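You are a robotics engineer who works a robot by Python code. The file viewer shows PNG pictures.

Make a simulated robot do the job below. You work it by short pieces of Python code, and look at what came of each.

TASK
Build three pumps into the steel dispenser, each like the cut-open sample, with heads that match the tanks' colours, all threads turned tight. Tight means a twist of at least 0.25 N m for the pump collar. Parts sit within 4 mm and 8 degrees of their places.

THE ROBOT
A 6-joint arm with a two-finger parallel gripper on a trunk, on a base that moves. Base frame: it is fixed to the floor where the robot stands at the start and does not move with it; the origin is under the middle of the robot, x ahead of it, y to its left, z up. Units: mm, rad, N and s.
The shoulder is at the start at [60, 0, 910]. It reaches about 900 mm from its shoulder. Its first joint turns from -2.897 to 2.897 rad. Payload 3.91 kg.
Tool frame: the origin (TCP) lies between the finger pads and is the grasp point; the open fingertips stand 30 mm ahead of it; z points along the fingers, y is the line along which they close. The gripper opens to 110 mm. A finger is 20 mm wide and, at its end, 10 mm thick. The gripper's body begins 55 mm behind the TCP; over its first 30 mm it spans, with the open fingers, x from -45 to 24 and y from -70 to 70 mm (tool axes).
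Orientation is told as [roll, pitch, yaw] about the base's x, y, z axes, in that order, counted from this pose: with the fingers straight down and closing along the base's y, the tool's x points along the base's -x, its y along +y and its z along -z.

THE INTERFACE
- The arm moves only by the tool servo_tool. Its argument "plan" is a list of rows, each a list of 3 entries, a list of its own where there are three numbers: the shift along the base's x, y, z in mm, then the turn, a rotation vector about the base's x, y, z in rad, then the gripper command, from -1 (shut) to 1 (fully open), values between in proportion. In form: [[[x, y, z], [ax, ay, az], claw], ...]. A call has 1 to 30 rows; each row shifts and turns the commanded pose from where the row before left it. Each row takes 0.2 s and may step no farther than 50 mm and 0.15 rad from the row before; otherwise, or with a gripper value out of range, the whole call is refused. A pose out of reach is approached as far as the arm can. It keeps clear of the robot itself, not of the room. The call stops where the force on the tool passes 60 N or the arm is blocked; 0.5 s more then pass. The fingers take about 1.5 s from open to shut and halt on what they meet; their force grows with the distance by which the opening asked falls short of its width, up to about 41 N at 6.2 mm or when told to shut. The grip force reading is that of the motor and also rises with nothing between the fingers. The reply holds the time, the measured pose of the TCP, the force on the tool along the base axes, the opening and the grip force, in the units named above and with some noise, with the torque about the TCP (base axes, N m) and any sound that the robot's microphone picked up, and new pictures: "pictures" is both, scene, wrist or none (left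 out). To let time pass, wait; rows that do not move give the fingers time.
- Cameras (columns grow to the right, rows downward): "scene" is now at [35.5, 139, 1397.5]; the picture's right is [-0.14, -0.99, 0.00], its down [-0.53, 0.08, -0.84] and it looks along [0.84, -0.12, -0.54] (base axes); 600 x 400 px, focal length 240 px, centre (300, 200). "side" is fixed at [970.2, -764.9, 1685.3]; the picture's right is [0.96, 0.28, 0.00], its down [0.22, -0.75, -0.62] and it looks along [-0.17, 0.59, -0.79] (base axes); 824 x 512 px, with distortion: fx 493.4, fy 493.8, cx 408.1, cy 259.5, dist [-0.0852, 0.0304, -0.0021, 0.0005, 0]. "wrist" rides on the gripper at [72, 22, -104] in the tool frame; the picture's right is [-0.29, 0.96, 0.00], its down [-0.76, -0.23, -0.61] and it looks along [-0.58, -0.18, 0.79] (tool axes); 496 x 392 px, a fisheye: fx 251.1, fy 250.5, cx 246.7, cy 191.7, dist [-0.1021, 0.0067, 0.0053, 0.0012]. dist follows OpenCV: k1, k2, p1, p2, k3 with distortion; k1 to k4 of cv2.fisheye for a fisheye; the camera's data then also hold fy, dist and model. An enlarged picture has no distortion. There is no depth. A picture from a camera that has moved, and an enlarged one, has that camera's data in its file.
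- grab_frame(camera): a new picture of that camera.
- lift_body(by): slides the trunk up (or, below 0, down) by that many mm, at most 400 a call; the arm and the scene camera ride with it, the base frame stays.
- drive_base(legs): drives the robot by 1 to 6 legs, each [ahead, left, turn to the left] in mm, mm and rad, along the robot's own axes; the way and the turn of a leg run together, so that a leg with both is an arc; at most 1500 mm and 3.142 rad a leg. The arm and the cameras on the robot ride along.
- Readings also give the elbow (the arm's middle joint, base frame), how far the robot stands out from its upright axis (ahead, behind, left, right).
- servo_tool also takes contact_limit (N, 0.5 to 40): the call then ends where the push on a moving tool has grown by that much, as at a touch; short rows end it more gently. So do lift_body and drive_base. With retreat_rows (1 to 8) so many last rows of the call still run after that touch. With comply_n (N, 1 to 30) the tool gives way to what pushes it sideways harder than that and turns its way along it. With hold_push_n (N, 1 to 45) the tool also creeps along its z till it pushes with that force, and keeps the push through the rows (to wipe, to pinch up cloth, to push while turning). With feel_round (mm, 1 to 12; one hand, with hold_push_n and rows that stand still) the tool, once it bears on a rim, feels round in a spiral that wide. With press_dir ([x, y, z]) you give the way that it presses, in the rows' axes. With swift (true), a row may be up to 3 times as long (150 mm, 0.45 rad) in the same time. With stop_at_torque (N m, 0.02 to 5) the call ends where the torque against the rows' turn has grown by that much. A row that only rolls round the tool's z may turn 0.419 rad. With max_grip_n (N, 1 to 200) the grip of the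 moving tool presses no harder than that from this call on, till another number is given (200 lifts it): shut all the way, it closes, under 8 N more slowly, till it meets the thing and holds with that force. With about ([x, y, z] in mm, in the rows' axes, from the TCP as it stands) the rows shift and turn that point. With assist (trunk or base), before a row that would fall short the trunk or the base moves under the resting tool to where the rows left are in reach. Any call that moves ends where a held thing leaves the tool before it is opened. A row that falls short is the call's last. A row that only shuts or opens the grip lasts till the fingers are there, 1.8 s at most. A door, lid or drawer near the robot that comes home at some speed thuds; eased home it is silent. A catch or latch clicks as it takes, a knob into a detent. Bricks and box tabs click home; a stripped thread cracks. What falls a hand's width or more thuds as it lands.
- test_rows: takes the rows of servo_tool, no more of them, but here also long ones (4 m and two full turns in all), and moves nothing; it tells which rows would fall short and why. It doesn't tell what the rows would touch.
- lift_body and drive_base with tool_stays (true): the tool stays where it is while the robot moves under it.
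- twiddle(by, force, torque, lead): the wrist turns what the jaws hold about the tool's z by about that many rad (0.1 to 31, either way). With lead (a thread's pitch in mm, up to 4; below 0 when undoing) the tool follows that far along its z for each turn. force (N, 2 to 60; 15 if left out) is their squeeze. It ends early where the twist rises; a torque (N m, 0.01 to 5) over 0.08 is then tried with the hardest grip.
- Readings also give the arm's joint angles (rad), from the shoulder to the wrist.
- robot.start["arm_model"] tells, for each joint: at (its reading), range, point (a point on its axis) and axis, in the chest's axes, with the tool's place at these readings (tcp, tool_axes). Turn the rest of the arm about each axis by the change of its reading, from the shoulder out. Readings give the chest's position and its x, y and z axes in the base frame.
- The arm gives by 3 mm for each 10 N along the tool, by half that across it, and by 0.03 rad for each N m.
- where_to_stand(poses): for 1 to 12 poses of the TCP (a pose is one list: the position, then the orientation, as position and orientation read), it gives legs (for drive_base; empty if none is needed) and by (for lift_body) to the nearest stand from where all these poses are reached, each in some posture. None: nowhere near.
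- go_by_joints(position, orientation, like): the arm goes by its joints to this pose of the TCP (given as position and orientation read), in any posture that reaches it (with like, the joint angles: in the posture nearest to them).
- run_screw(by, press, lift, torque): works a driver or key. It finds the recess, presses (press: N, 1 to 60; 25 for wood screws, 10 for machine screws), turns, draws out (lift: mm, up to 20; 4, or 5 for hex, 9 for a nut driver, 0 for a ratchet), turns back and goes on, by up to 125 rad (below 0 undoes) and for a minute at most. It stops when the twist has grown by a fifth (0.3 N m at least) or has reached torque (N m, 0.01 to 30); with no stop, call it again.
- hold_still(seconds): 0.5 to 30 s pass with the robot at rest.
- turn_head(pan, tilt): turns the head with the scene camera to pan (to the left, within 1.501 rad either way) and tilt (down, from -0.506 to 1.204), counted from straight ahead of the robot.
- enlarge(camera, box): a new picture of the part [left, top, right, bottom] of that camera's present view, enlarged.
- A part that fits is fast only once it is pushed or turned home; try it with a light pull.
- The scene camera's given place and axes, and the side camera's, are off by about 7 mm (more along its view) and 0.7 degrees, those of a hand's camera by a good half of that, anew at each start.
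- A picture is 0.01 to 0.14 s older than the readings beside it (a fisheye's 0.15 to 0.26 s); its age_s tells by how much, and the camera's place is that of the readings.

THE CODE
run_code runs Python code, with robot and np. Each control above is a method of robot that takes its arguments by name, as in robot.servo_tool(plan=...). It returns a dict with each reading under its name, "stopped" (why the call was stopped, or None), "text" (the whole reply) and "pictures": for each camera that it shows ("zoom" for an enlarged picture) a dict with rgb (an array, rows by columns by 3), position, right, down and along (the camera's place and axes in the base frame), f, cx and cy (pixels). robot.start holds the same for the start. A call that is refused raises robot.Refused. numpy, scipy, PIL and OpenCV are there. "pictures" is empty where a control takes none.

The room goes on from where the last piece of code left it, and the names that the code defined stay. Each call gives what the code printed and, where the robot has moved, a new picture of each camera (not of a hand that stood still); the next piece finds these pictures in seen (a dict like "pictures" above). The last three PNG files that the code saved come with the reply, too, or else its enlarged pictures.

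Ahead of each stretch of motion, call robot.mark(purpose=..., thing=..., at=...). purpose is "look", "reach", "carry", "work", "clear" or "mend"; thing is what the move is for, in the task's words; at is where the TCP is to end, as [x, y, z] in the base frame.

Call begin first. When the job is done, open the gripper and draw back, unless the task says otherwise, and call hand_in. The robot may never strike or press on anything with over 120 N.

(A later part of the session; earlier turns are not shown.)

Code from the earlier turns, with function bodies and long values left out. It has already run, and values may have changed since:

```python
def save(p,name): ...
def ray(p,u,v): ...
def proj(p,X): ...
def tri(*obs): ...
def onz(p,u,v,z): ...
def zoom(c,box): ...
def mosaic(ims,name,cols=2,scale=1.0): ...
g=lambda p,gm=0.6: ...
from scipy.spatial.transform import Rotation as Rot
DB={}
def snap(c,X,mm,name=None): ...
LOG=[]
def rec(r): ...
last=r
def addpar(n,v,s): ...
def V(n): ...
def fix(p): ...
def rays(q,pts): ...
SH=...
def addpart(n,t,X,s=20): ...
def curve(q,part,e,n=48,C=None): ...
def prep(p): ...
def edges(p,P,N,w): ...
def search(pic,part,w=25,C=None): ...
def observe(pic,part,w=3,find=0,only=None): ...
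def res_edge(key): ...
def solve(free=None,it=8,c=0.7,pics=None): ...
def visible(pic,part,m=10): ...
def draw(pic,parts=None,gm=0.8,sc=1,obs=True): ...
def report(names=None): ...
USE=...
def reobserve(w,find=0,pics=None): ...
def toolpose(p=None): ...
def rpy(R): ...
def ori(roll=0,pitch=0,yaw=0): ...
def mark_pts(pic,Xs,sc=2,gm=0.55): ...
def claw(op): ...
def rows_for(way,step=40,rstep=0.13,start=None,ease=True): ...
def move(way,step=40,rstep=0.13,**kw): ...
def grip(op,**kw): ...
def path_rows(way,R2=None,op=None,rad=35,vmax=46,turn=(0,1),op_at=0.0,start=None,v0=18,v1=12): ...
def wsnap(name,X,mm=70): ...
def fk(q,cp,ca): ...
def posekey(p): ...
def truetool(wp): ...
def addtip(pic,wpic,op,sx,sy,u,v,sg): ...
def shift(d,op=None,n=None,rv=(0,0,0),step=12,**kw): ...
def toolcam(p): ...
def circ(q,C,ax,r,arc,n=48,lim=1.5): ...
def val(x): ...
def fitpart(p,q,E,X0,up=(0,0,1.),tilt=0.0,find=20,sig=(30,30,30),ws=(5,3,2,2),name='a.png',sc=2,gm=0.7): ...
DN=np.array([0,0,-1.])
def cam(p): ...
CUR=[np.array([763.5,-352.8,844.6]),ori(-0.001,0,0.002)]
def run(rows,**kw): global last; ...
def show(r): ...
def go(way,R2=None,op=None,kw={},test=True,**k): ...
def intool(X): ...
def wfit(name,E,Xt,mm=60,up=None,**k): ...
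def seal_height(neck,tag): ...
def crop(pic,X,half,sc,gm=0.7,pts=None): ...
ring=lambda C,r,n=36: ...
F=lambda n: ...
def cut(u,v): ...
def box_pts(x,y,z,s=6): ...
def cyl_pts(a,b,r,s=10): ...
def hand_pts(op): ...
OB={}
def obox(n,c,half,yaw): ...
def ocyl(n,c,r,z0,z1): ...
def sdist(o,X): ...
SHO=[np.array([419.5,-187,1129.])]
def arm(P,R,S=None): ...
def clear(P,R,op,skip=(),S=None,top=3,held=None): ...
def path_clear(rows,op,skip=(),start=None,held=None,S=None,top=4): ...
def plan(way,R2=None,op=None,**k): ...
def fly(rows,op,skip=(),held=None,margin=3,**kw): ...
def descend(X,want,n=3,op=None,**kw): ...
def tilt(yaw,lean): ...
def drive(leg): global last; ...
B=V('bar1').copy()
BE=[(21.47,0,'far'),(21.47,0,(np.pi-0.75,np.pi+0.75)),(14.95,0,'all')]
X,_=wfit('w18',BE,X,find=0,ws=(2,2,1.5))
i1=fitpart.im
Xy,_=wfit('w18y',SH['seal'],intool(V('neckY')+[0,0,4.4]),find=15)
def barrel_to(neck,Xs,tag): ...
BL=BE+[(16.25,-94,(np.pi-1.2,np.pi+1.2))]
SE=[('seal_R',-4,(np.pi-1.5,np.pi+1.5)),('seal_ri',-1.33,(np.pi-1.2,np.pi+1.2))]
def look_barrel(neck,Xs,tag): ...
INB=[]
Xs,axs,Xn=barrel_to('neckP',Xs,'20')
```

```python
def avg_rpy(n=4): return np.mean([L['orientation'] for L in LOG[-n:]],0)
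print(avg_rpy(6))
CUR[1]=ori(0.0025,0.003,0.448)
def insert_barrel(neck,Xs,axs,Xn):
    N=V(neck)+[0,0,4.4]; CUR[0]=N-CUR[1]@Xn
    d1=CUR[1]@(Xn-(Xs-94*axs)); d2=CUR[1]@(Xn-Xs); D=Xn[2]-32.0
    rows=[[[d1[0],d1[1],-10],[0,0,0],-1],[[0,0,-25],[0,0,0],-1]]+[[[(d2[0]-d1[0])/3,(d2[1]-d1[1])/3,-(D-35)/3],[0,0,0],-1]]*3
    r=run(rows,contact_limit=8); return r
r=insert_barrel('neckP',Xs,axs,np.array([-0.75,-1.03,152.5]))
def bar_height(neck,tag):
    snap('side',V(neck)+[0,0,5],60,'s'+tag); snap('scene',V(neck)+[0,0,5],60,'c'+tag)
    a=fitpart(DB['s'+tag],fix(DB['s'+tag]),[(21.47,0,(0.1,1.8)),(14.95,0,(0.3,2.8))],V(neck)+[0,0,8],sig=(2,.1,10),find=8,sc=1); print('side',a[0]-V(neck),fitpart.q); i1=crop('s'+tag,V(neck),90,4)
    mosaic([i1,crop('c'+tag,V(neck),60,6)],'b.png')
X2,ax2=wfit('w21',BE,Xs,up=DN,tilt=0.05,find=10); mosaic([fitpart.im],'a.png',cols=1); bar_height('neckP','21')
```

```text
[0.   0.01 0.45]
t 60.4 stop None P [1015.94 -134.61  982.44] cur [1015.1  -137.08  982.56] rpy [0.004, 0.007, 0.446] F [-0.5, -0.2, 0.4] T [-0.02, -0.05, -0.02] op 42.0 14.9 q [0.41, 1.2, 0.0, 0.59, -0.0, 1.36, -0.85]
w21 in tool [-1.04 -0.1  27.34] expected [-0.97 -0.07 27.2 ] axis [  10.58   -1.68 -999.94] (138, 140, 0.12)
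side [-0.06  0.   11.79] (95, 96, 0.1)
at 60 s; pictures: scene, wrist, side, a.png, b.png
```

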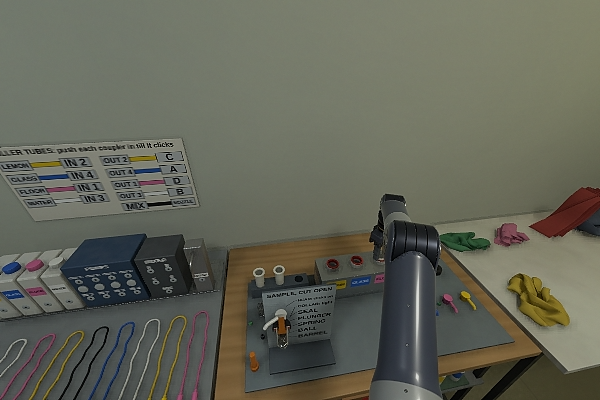

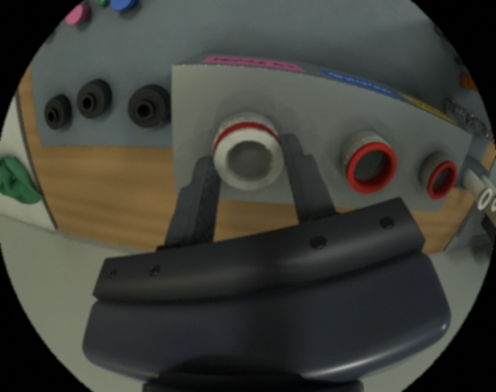

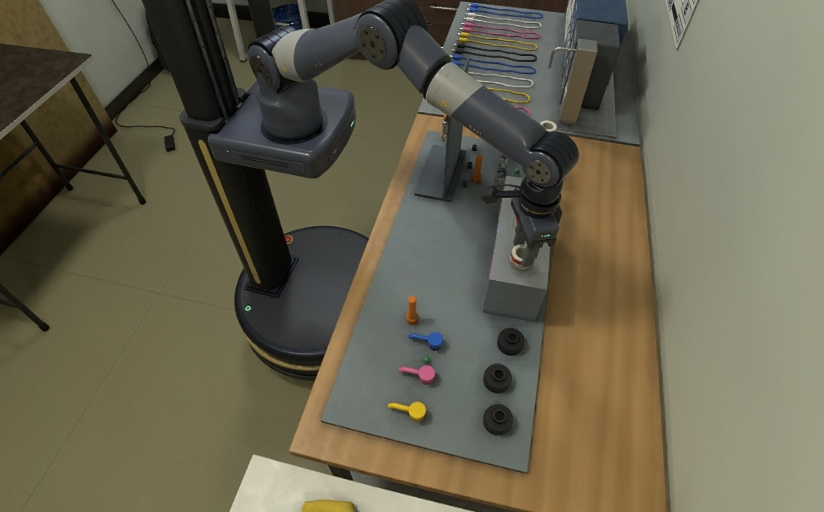

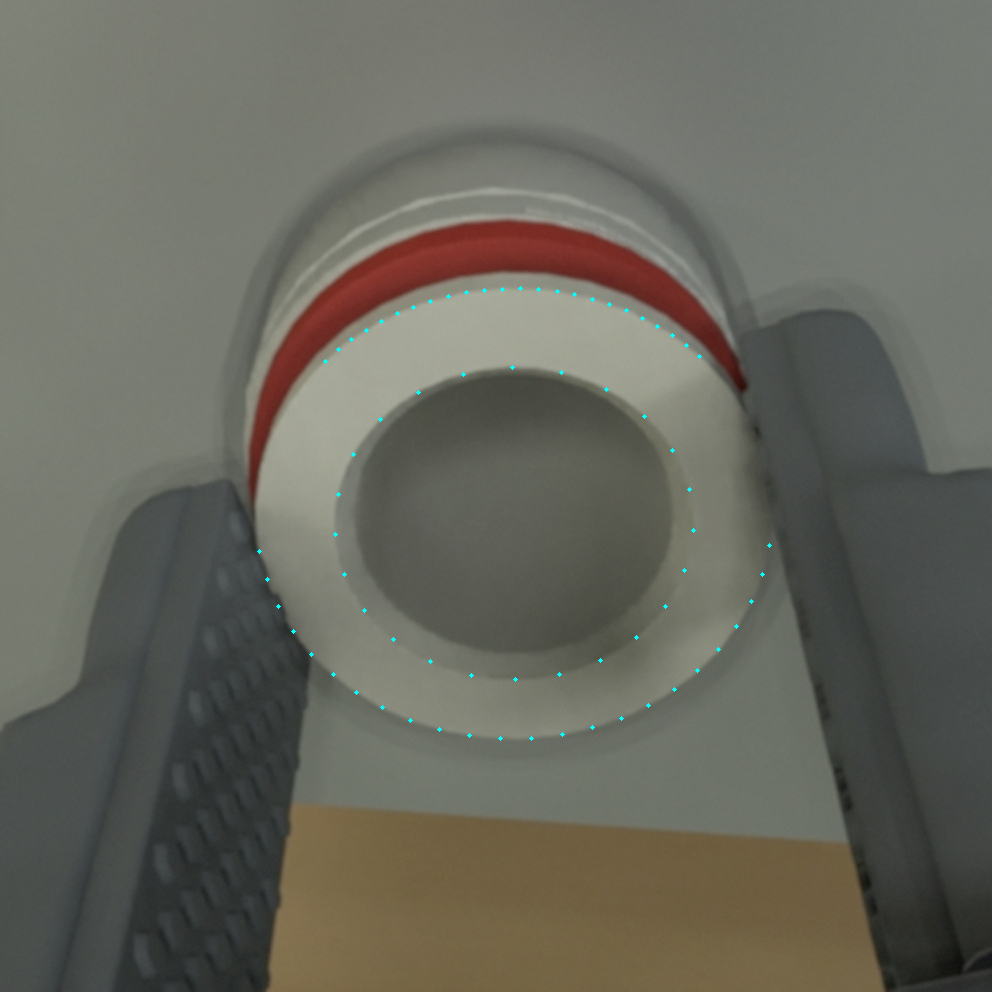

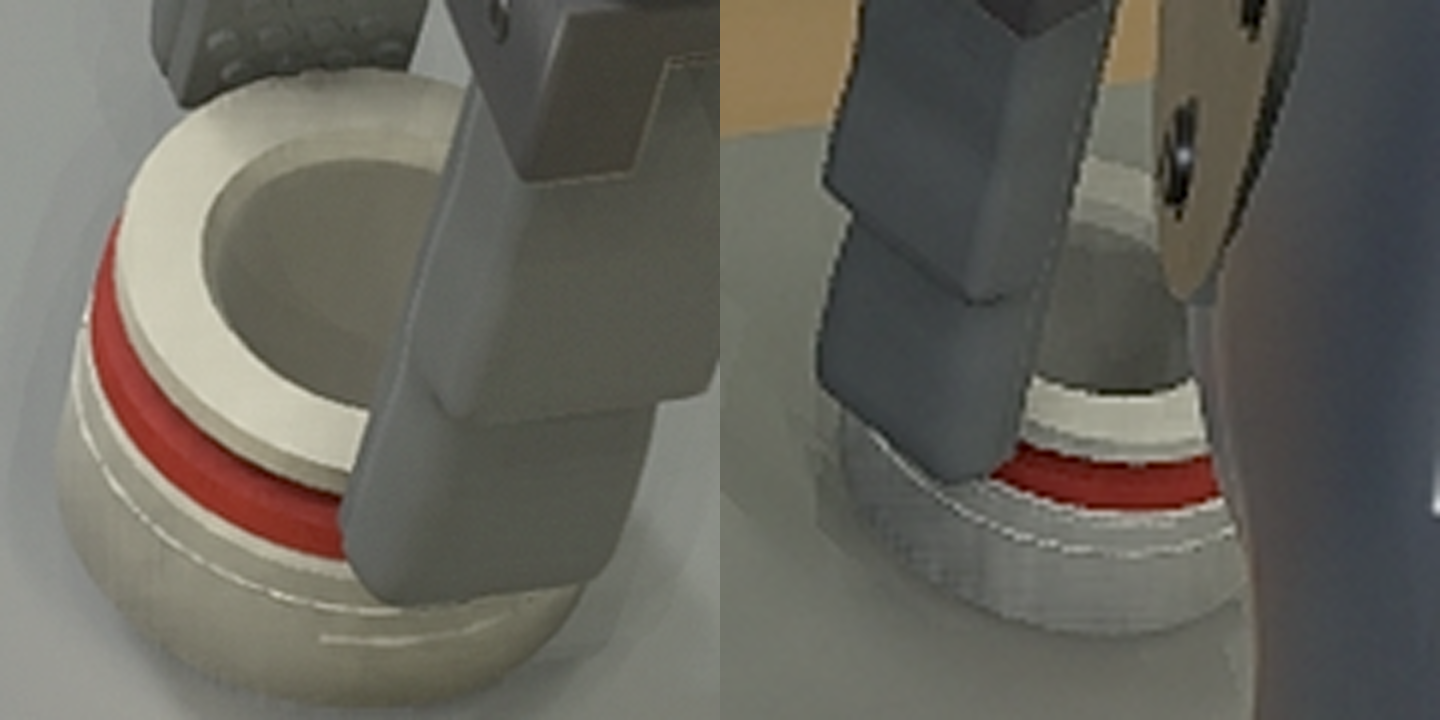

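```python
CUR[0]=V('neckP')+[0,0,11.8]-CUR[1]@X2
run([[[0,0,-2.5],[0,0,0],-1]])
robot.mark(purpose='clear',thing='barrel',at=CUR[0].tolist()); grip(56,max_grip_n=200)
X2,ax2=wfit('w22',BE,X2+[0,0,2],up=DN,tilt=0.05,find=10); bar_height('neckP','22')
CUR[0]=V('neckP')+[0,0,7.4]-CUR[1]@X2; print(CUR[0])
INB.append('neckP'); ocyl('neckP',V('neckP'),23,928,953.7)
def take_barrel(name,frm,tag):
    B=V(name).copy(); robot.mark(purpose='reach',thing='barrel',at=(B+[0,0,26.8]).tolist())
    fly(plan([CUR[0]+[0,0,30],[B[0],B[1],1012],B+[0,0,26.8+20]],rad=25),56,skip=[frm])
    X,_=wfit('w'+tag,BE,intool(B),find=25); i1=fitpart.im
    assert fitpart.q[0]>100 and np.linalg.norm(X-intool(B))<4
    CUR[0]=B-CUR[1]@X
    descend(X,[0,0,26.8]); grip(0,max_grip_n=16)
    Xs,axs=wfit('w'+tag+'h',BE,[0,0,26.8],up=DN,tilt=0.05,find=12); mosaic([i1,fitpart.im],'a.png')
    CUR[0]=B-CUR[1]@Xs; OB.pop(name); return Xs
Xs=take_barrel('bar2','neckP','23')
```

```text
t 60.9 stop None P [1016.57 -136.59  981.95] cur [1015.02 -137.09  982.8 ] rpy [0.003, 0.005, 0.45] F [0.4, 0.3, 0.6] T [0.03, -0.01, -0.01] op 42.0 14.9 q [0.41, 1.2, 0.0, 0.58, -0.0, 1.36, -0.85]
t 61.5 stop None P [1016.6  -136.78  982.  ] cur [1015.02 -137.09  982.8 ] rpy [0.003, 0.006, 0.45] F [0.5, -0.3, -0.3] T [-0.03, 0.03, 0.02] op 56.1 0.0 q [0.41, 1.2, 0.0, 0.58, -0.0, 1.36, -0.85]
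   >> mean force: [-0.32, 0.3, 0.55]
w22 in tool [-0.99  0.04 28.3 ] expected [-1.04 -0.1  29.34] axis [   8.01    3.01 -999.96] (140, 140, 0.1)
side [1.02 0.   7.85] (95, 96, 0.11)
[1015.13 -137.19  981.86]
clearance [(16.9, 'finger', 'bar2', 11), (21.5, 'finger', 'bar3', 11), (30.1, 'finger', 'neckB', 3), (30.2, 'finger', 'neckY', 5)]
t 64.9 stop None P [1026.14  254.99  969.24] cur [1024.55  252.94  970.33] rpy [0.003, 0.007, 0.448] F [-0.3, -0.4, 0.2] T [0.0, 0.0, 0.0] op 56.1 0.2 q [-0.22, 1.12, 0.0, 0.78, 0.0, 1.24, -0.23]
w23 in tool [ 1.99 -1.44 46.18] expected [-0.14 -0.12 46.8 ] axis [   3.      2.5  -999.99] (131, 131, 0.14)
t 65.9 stop None P [1023.42  251.44  949.44] cur [1024.65  252.91  950.33] rpy [0.003, 0.008, 0.446] F [-0.1, -0.4, 0.5] T [0.02, -0.01, -0.03] op 56.1 0.1 q [-0.21, 1.15, 0.0, 0.8, 0.0, 1.2, -0.23]
t 67.2 stop None P [1023.79  252.26  950.73] cur [1024.65  252.91  950.33] rpy [0.0, 0.002, 0.449] F [-0.2, 0.3, 0.3] T [0.06, -0.03, 0.03] op 41.9 15.5 q [-0.21, 1.14, 0.0, 0.81, 0.0, 1.19, -0.23]
   >> mean force: [0.28, -0.15, 0.32]
w23h in tool [-1.41 -0.15 26.78] expected [ 0.   0.  26.8] axis [   1.62  -17.11 -999.85] (135, 138, 0.12)
at 67 s; pictures: scene, wrist, side, b.png, a.png
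```

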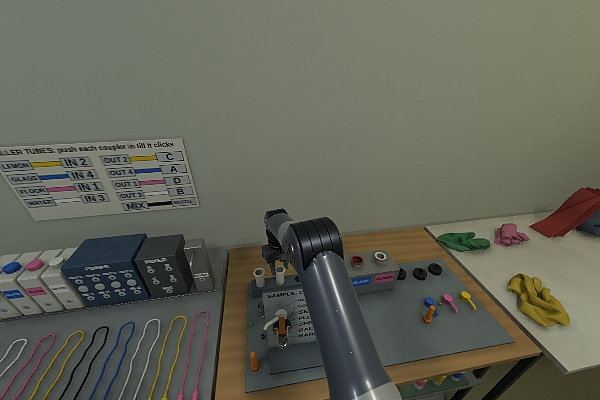

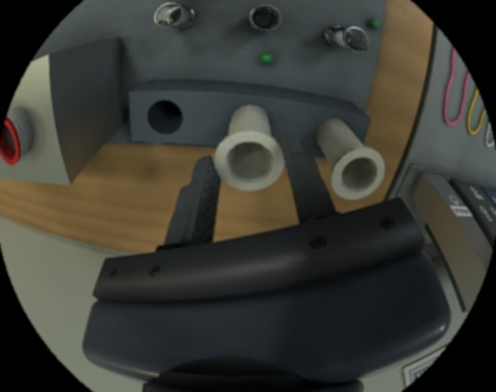

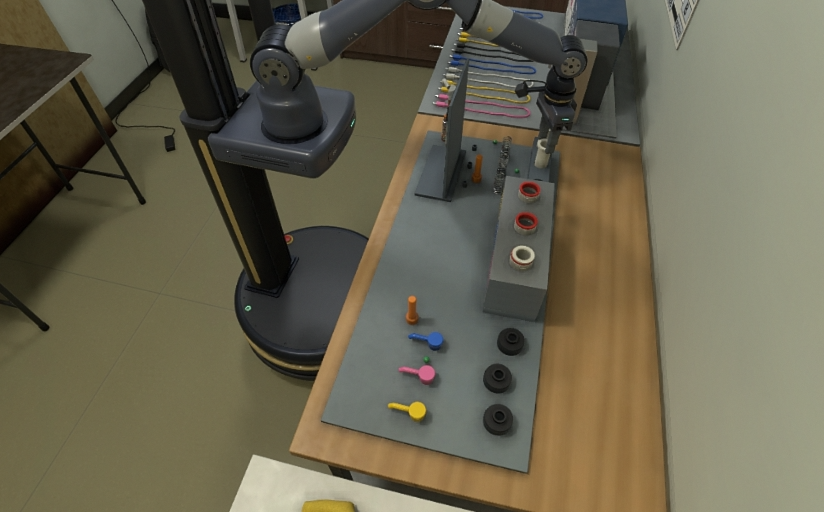

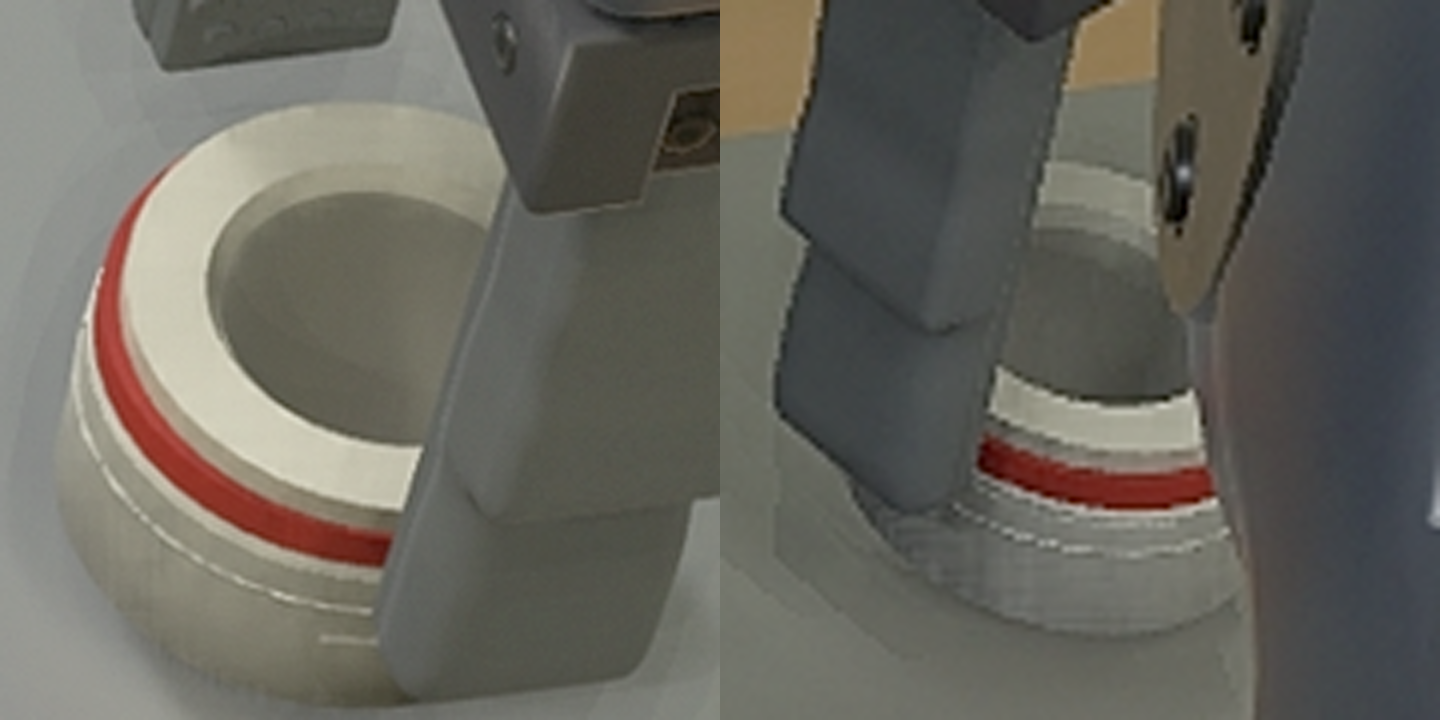

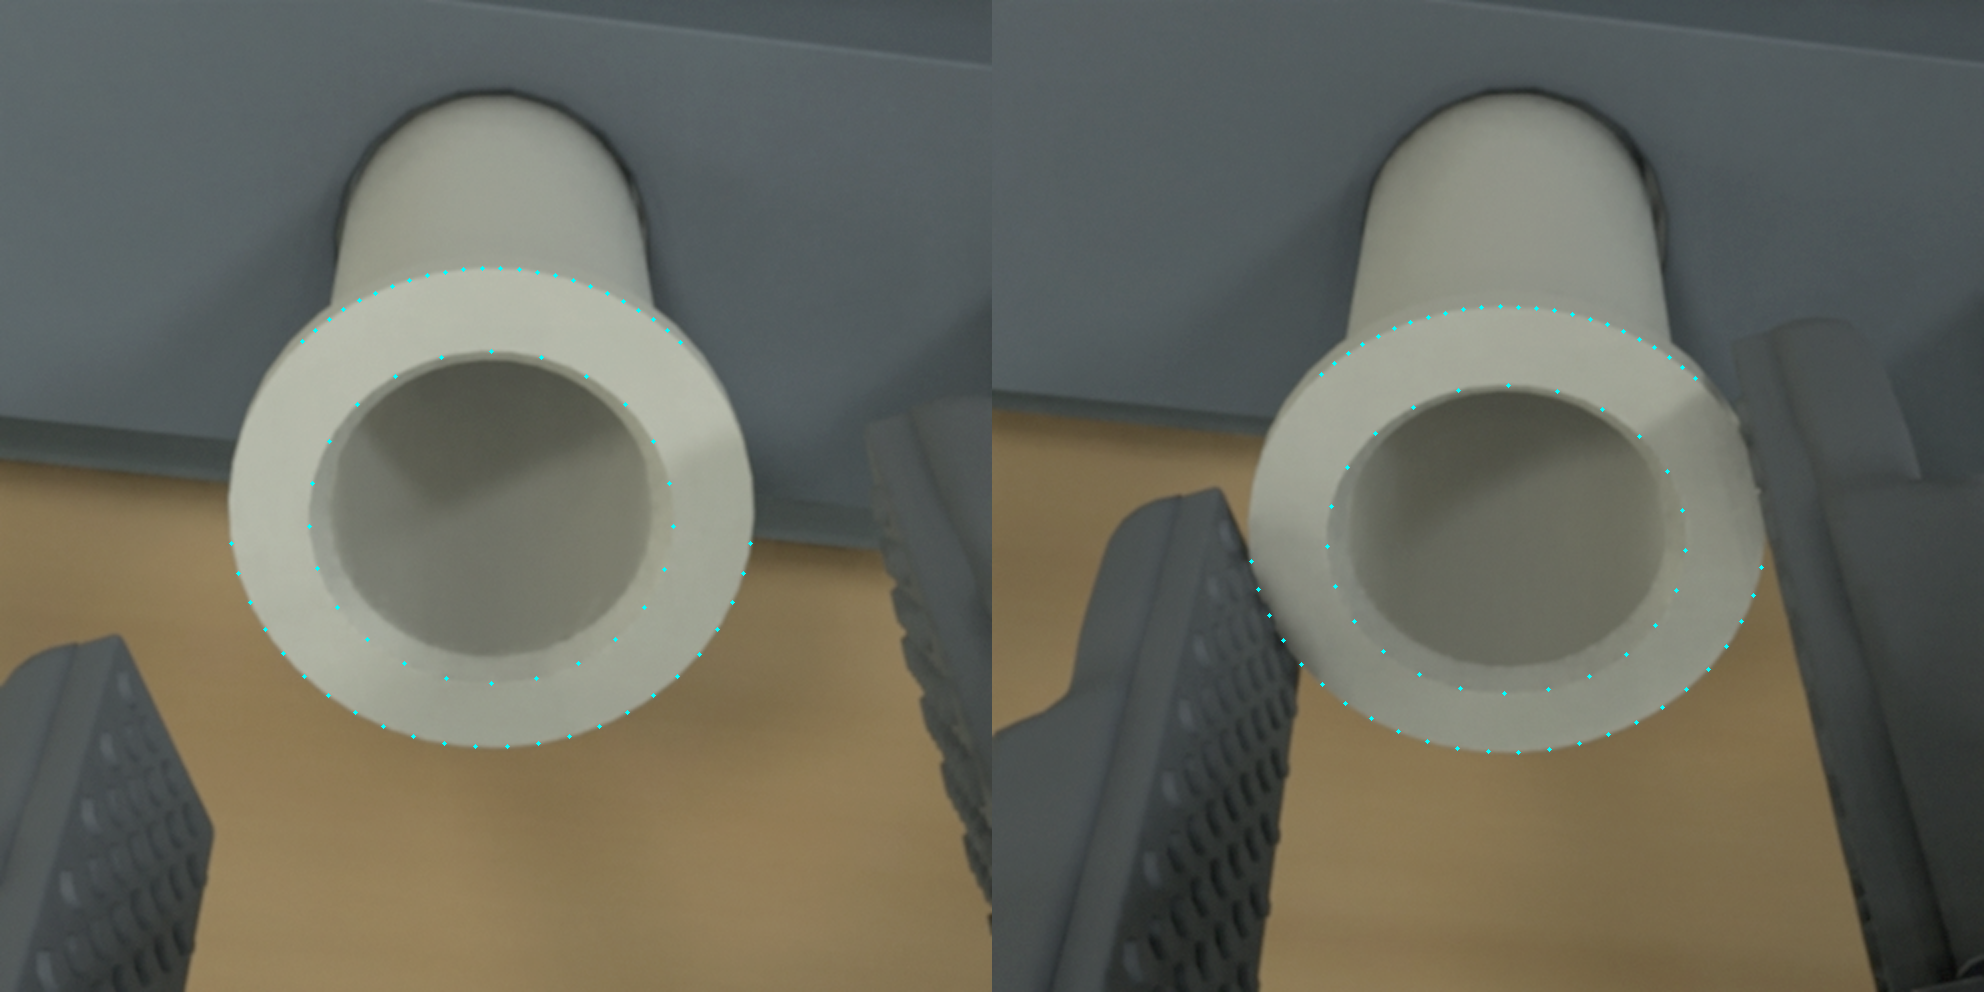

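```python
import time
_run=run
def run(rows,**kw):
    r=_run(rows,**kw); time.sleep(0.8); return r
Xs,axs,Xn=barrel_to('neckB',Xs,'24')
print(robot.grab_frame(camera='wrist')['text'])
```

```text
clearance [(12.2, 'held', 'neckB', 11), (18.7, 'held', 'neckY', 8), (21.6, 'finger', 'bar3', 0), (34.0, 'held', 'disp', 11)]
t 70.7 stop None P [1009.55  -44.3  1103.78] cur [1009.71  -42.46 1104.33] rpy [-0.001, 0.003, 0.447] F [0.6, -0.2, -0.8] T [0.0, 0.03, 0.03] op 42.0 15.5 q [0.27, 0.96, 0.0, 0.68, 0.0, 1.5, -0.72]
barrel [-1.41 -0.08 26.62] [   0.32  -16.59 -999.86] (178, 184, 0.15) cone at [ -1.44   1.48 120.61]
w24n in tool [ -2.15   1.68 153.78] expected [ -1.79  -0.46 153.78] axis [   3.      2.5  -999.99] (94, 96, 0.35)
w24o in tool [-38.73  89.92 154.04] expected [-38.34  86.99 153.85] axis [   3.      2.5  -999.99] (128, 141, 0.23)
target by neighbour [ -2.18   2.47 153.97]
taken
at 71 s; pictures: scene, wrist, side, a.png
```

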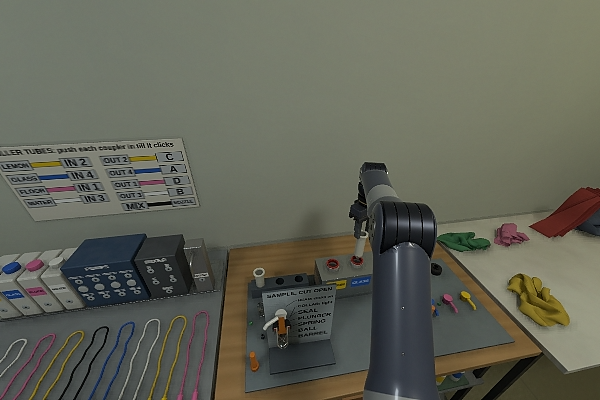

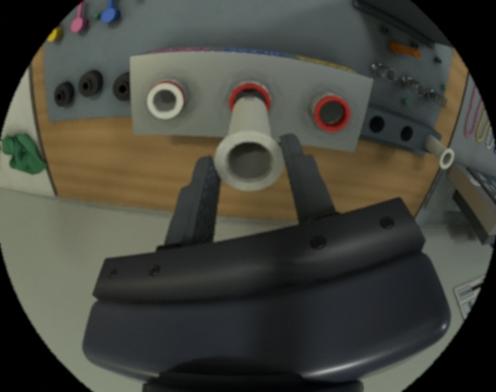

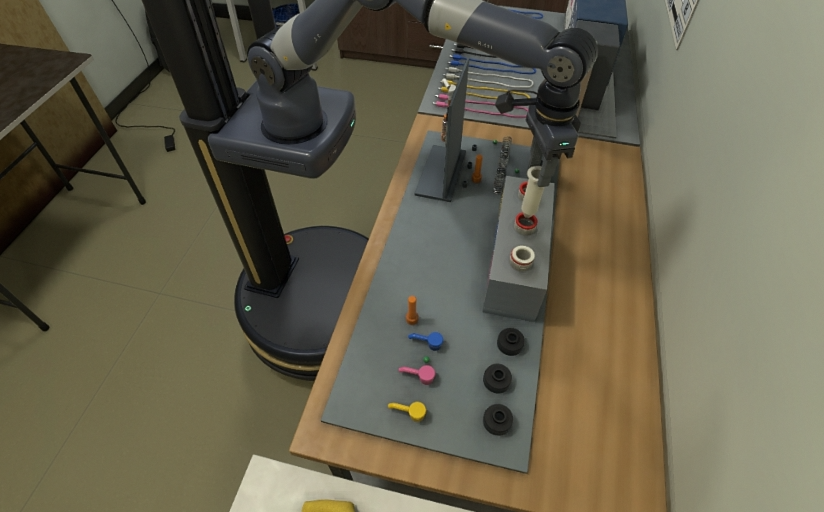

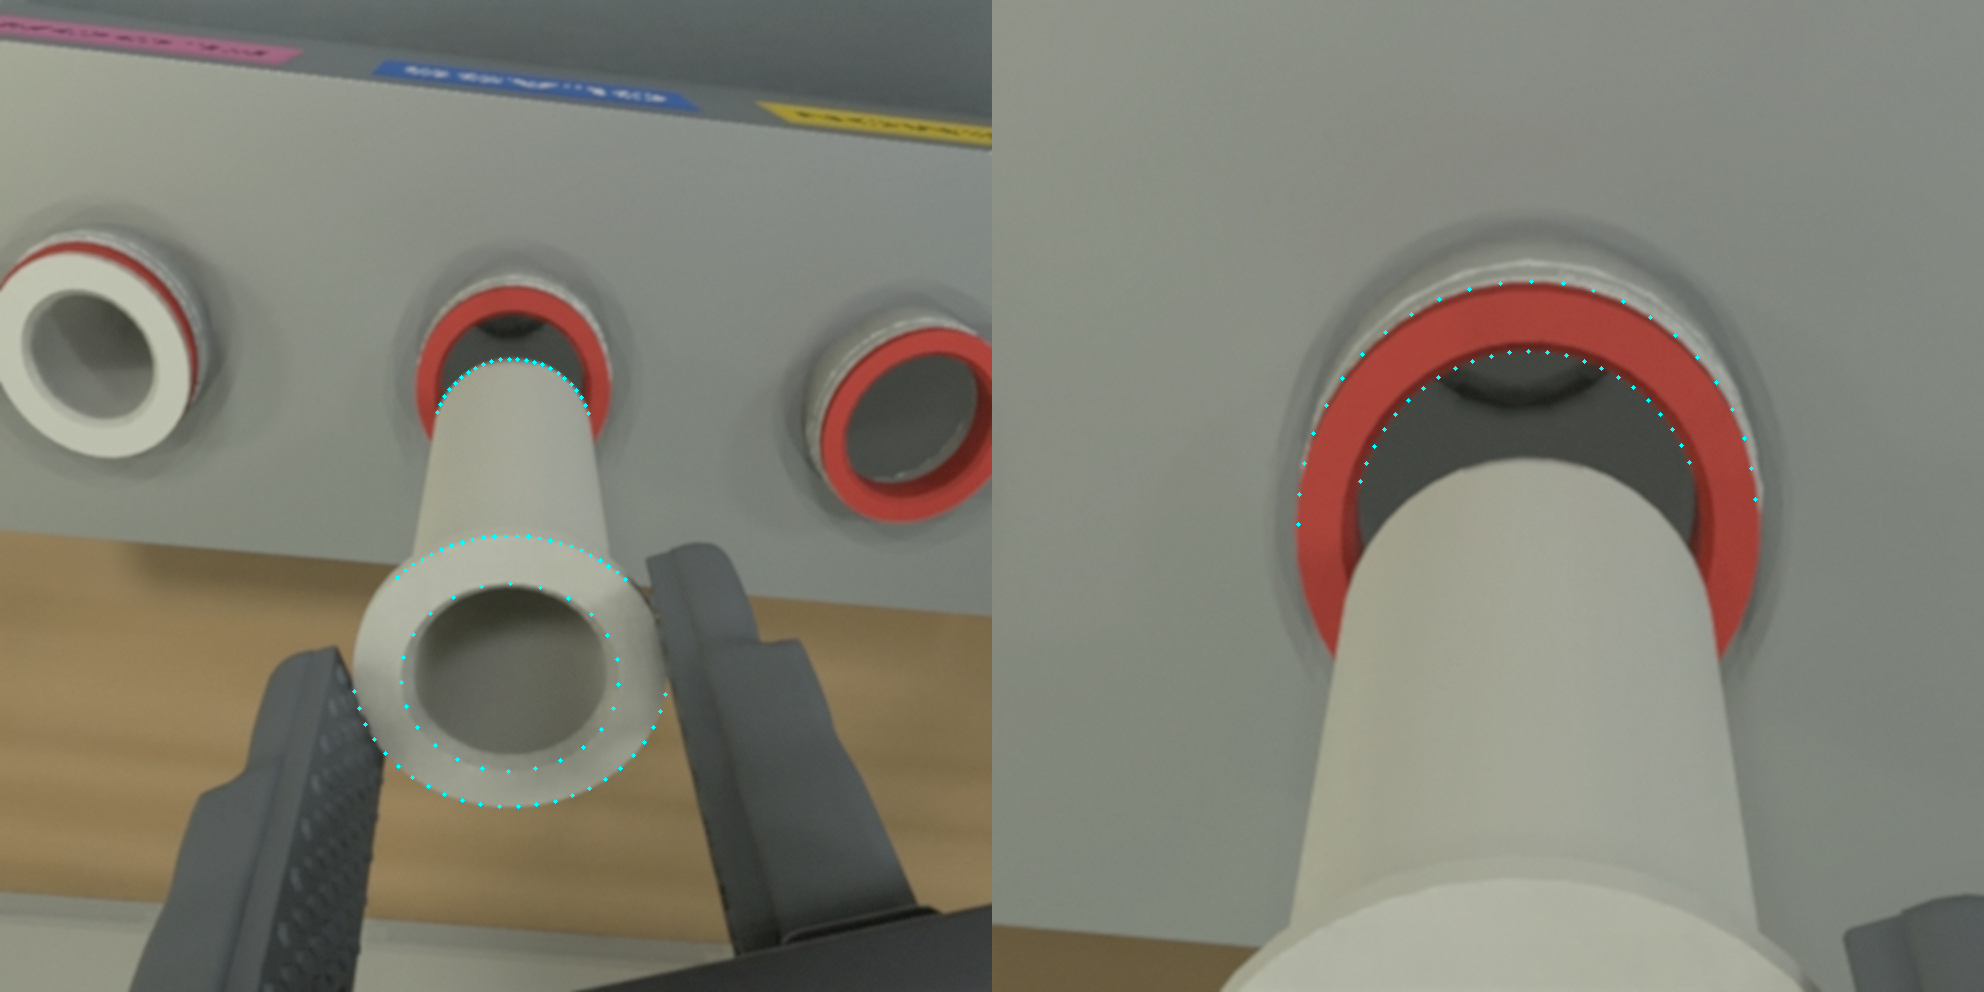

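```python
def finish_barrel(neck,Xs,axs,Xn,tag):
    r=insert_barrel(neck,Xs,axs,Xn); assert not r['stopped'] and r['force'][2]<4
    robot.mark(purpose='clear',thing='barrel',at=CUR[0].tolist()); grip(56,max_grip_n=200)
    X2,ax2=wfit('w'+tag,BE,Xs+[0,0,2],up=DN,tilt=0.05,find=15); bar_height(neck,tag)
    CUR[0]=V(neck)+[0,0,7.4]-CUR[1]@X2; INB.append(neck); ocyl(neck,V(neck),23,928,953.7)
    assert 27<X2[2]<32
finish_barrel('neckB',Xs,axs,Xn,'25')
Xs=take_barrel('bar3','neckB','26')
```

```text
t 76.0 stop None P [1010.85  -41.65  981.16] cur [1009.74  -42.52  982.55] rpy [-0.0, 0.002, 0.448] F [0.1, -0.2, 0.3] T [-0.01, 0.05, -0.01] op 42.0 15.5 q [0.27, 1.08, 0.0, 0.83, 0.0, 1.23, -0.71]
t 76.5 stop None P [1010.92  -41.45  981.27] cur [1009.74  -42.52  982.55] rpy [0.0, 0.003, 0.448] F [-0.3, 0.4, 0.2] T [-0.03, -0.04, 0.0] op 55.9 0.1 q [0.27, 1.08, 0.0, 0.83, -0.0, 1.23, -0.71]
   >> mean force: [-0.02, 0.21, -0.09]
w25 in tool [-0.87 -0.23 28.16] expected [-1.41 -0.08 28.62] axis [    1.22    -2.53 -1000.  ] (139, 139, 0.1)
side [1.06 0.   8.09] (95, 96, 0.08)
clearance [(16.9, 'finger', 'bar3', 11), (30.0, 'finger', 'neckY', 3), (33.2, 'finger', 'disp', 0), (34.8, 'finger', 'neckP', 0)]
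t 80.0 stop None P [1023.53  329.37  968.87] cur [1022.12  327.78  970.3 ] rpy [-0.001, 0.004, 0.449] F [-0.2, 0.4, -0.6] T [0.04, 0.02, 0.01] op 55.9 0.0 q [-0.33, 1.18, 0.0, 0.67, 0.0, 1.3, -0.11]
w26 in tool [ 0.92 -0.98 45.18] expected [-0.14 -0.12 46.8 ] axis [   3.      2.5  -999.99] (128, 128, 0.12)
t 80.9 stop None P [1023.59  327.95  950.75] cur [1022.22  327.75  950.3 ] rpy [0.0, 0.003, 0.448] F [0.7, 0.0, -0.7] T [-0.01, -0.02, 0.0] op 55.9 0.0 q [-0.33, 1.2, 0.0, 0.68, 0.0, 1.26, -0.12]
t 82.1 stop None P [1023.21  327.9   951.97] cur [1022.22  327.75  950.3 ] rpy [0.005, 0.003, 0.449] F [-0.1, 0.4, -0.5] T [0.0, 0.01, 0.0] op 41.8 14.1 q [-0.32, 1.2, 0.0, 0.68, 0.0, 1.26, -0.12]
   >> mean force: [0.17, 0.04, -0.1]
w26h in tool [-0.31 -0.05 28.43] expected [ 0.   0.  26.8] axis [   1.47  -11.27 -999.94] (133, 136, 0.13)
at 82 s; pictures: scene, wrist, side, b.png, a.png
```

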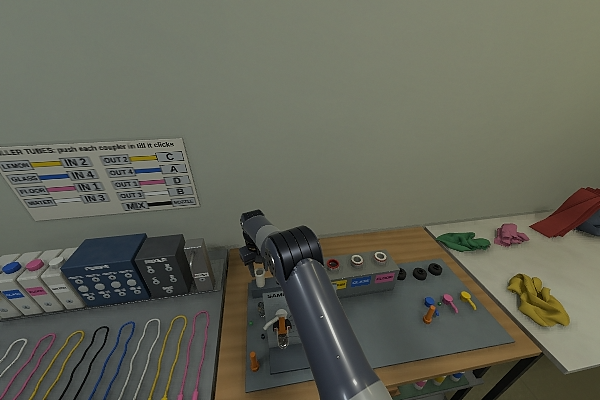

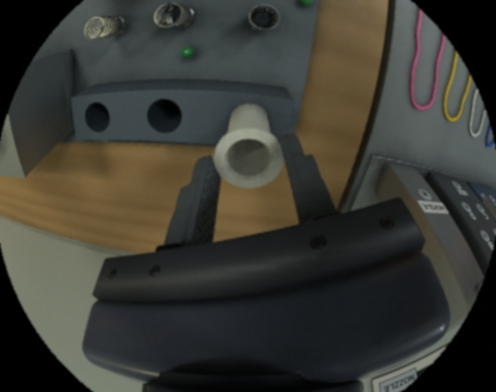

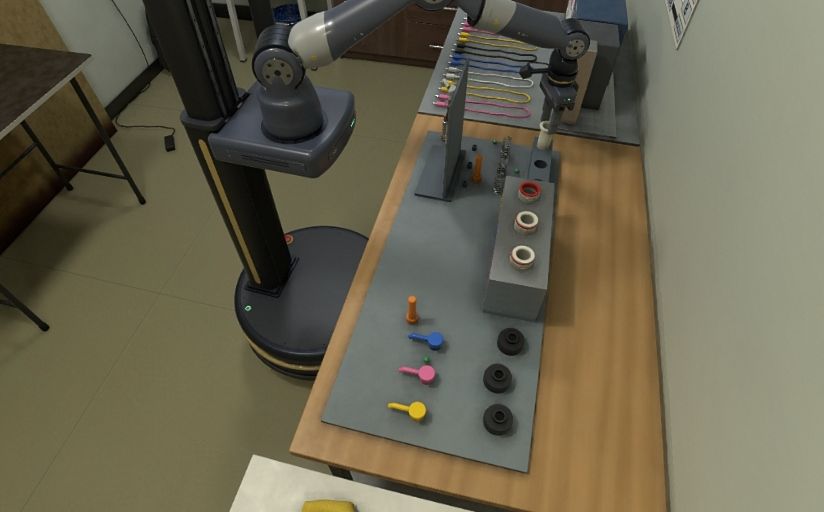

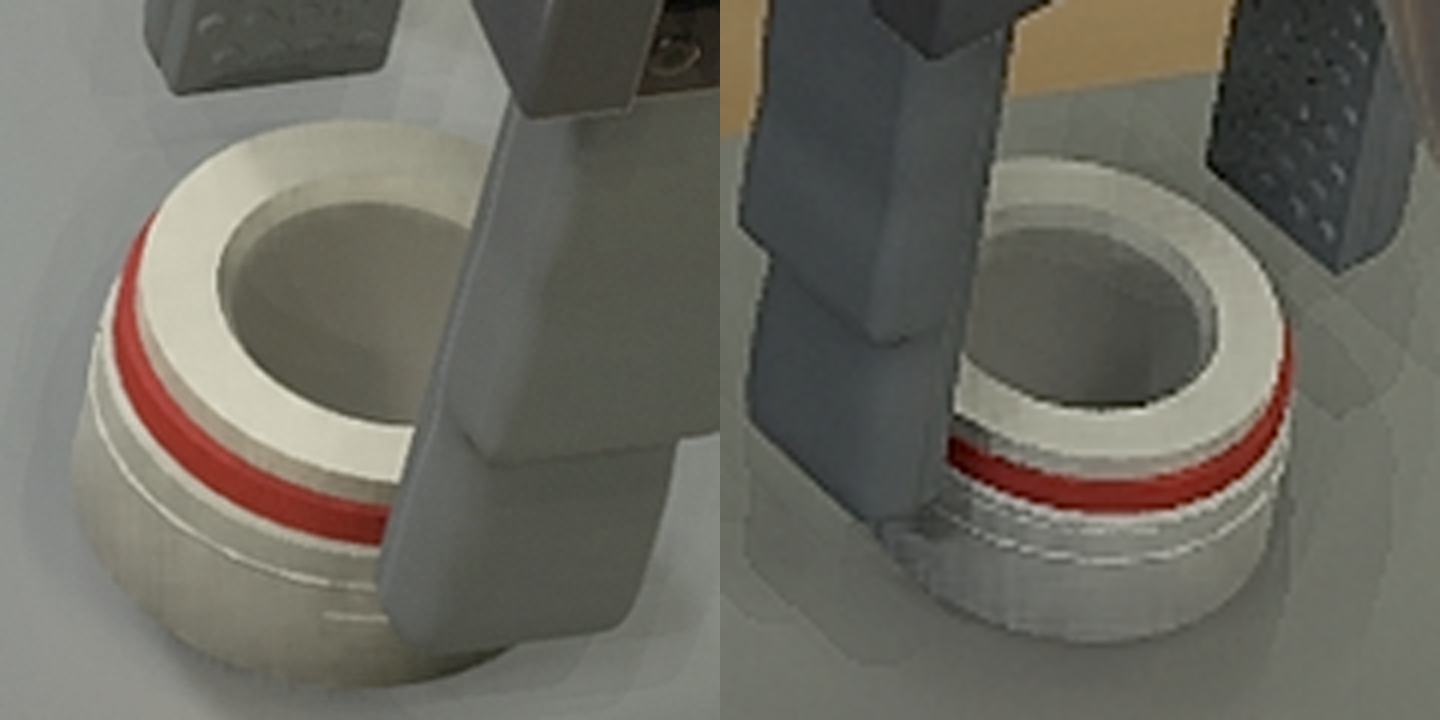

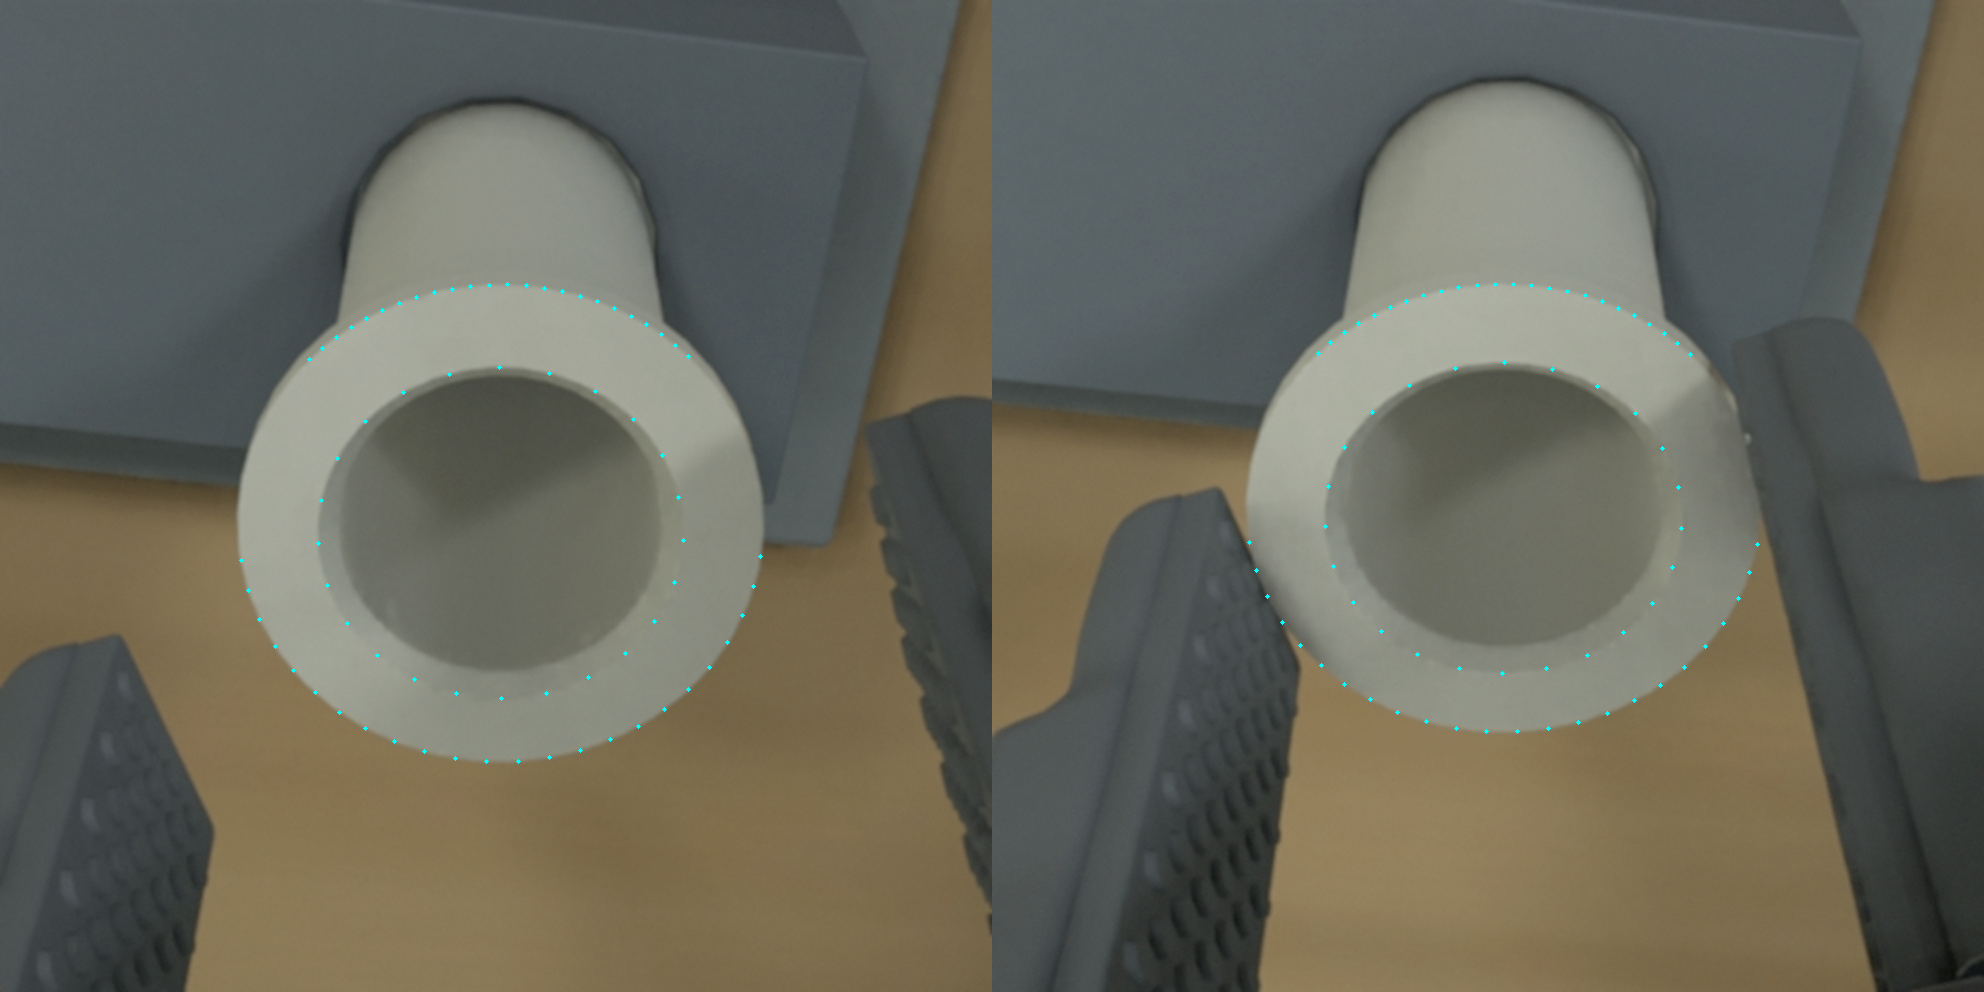

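```python
Xs,axs,Xn=barrel_to('neckY',Xs,'27')
```

```text
clearance [(12.3, 'held', 'neckY', 11), (34.1, 'held', 'disp', 11), (63.0, 'held', 'neckB', 11), (65.8, 'held', 'ballM', 0)]
t 85.5 stop None P [1007.49   51.21 1105.93] cur [1005.81   52.58 1106.02] rpy [0.003, 0.004, 0.447] F [0.5, 0.2, 0.0] T [-0.04, 0.0, 0.0] op 41.8 14.2 q [0.12, 0.89, 0.0, 0.8, 0.0, 1.46, -0.56]
barrel [-0.32  0.01 28.3 ] [   4.    -10.73 -999.93] (171, 181, 0.13) cone at [ -0.7    1.01 122.29]
w27n in tool [  0.35   2.61 155.44] expected [ -0.7   -0.36 155.43] axis [   3.      2.5  -999.99] (94, 96, 0.39)
w27o in tool [ 35.27 -85.02 153.06] expected [ 35.86 -87.81 152.36] axis [   3.      2.5  -999.99] (140, 140, 0.11)
target by neighbour [ -1.28   2.42 156.13]
at 86 s; pictures: scene, wrist, side, a.png
```

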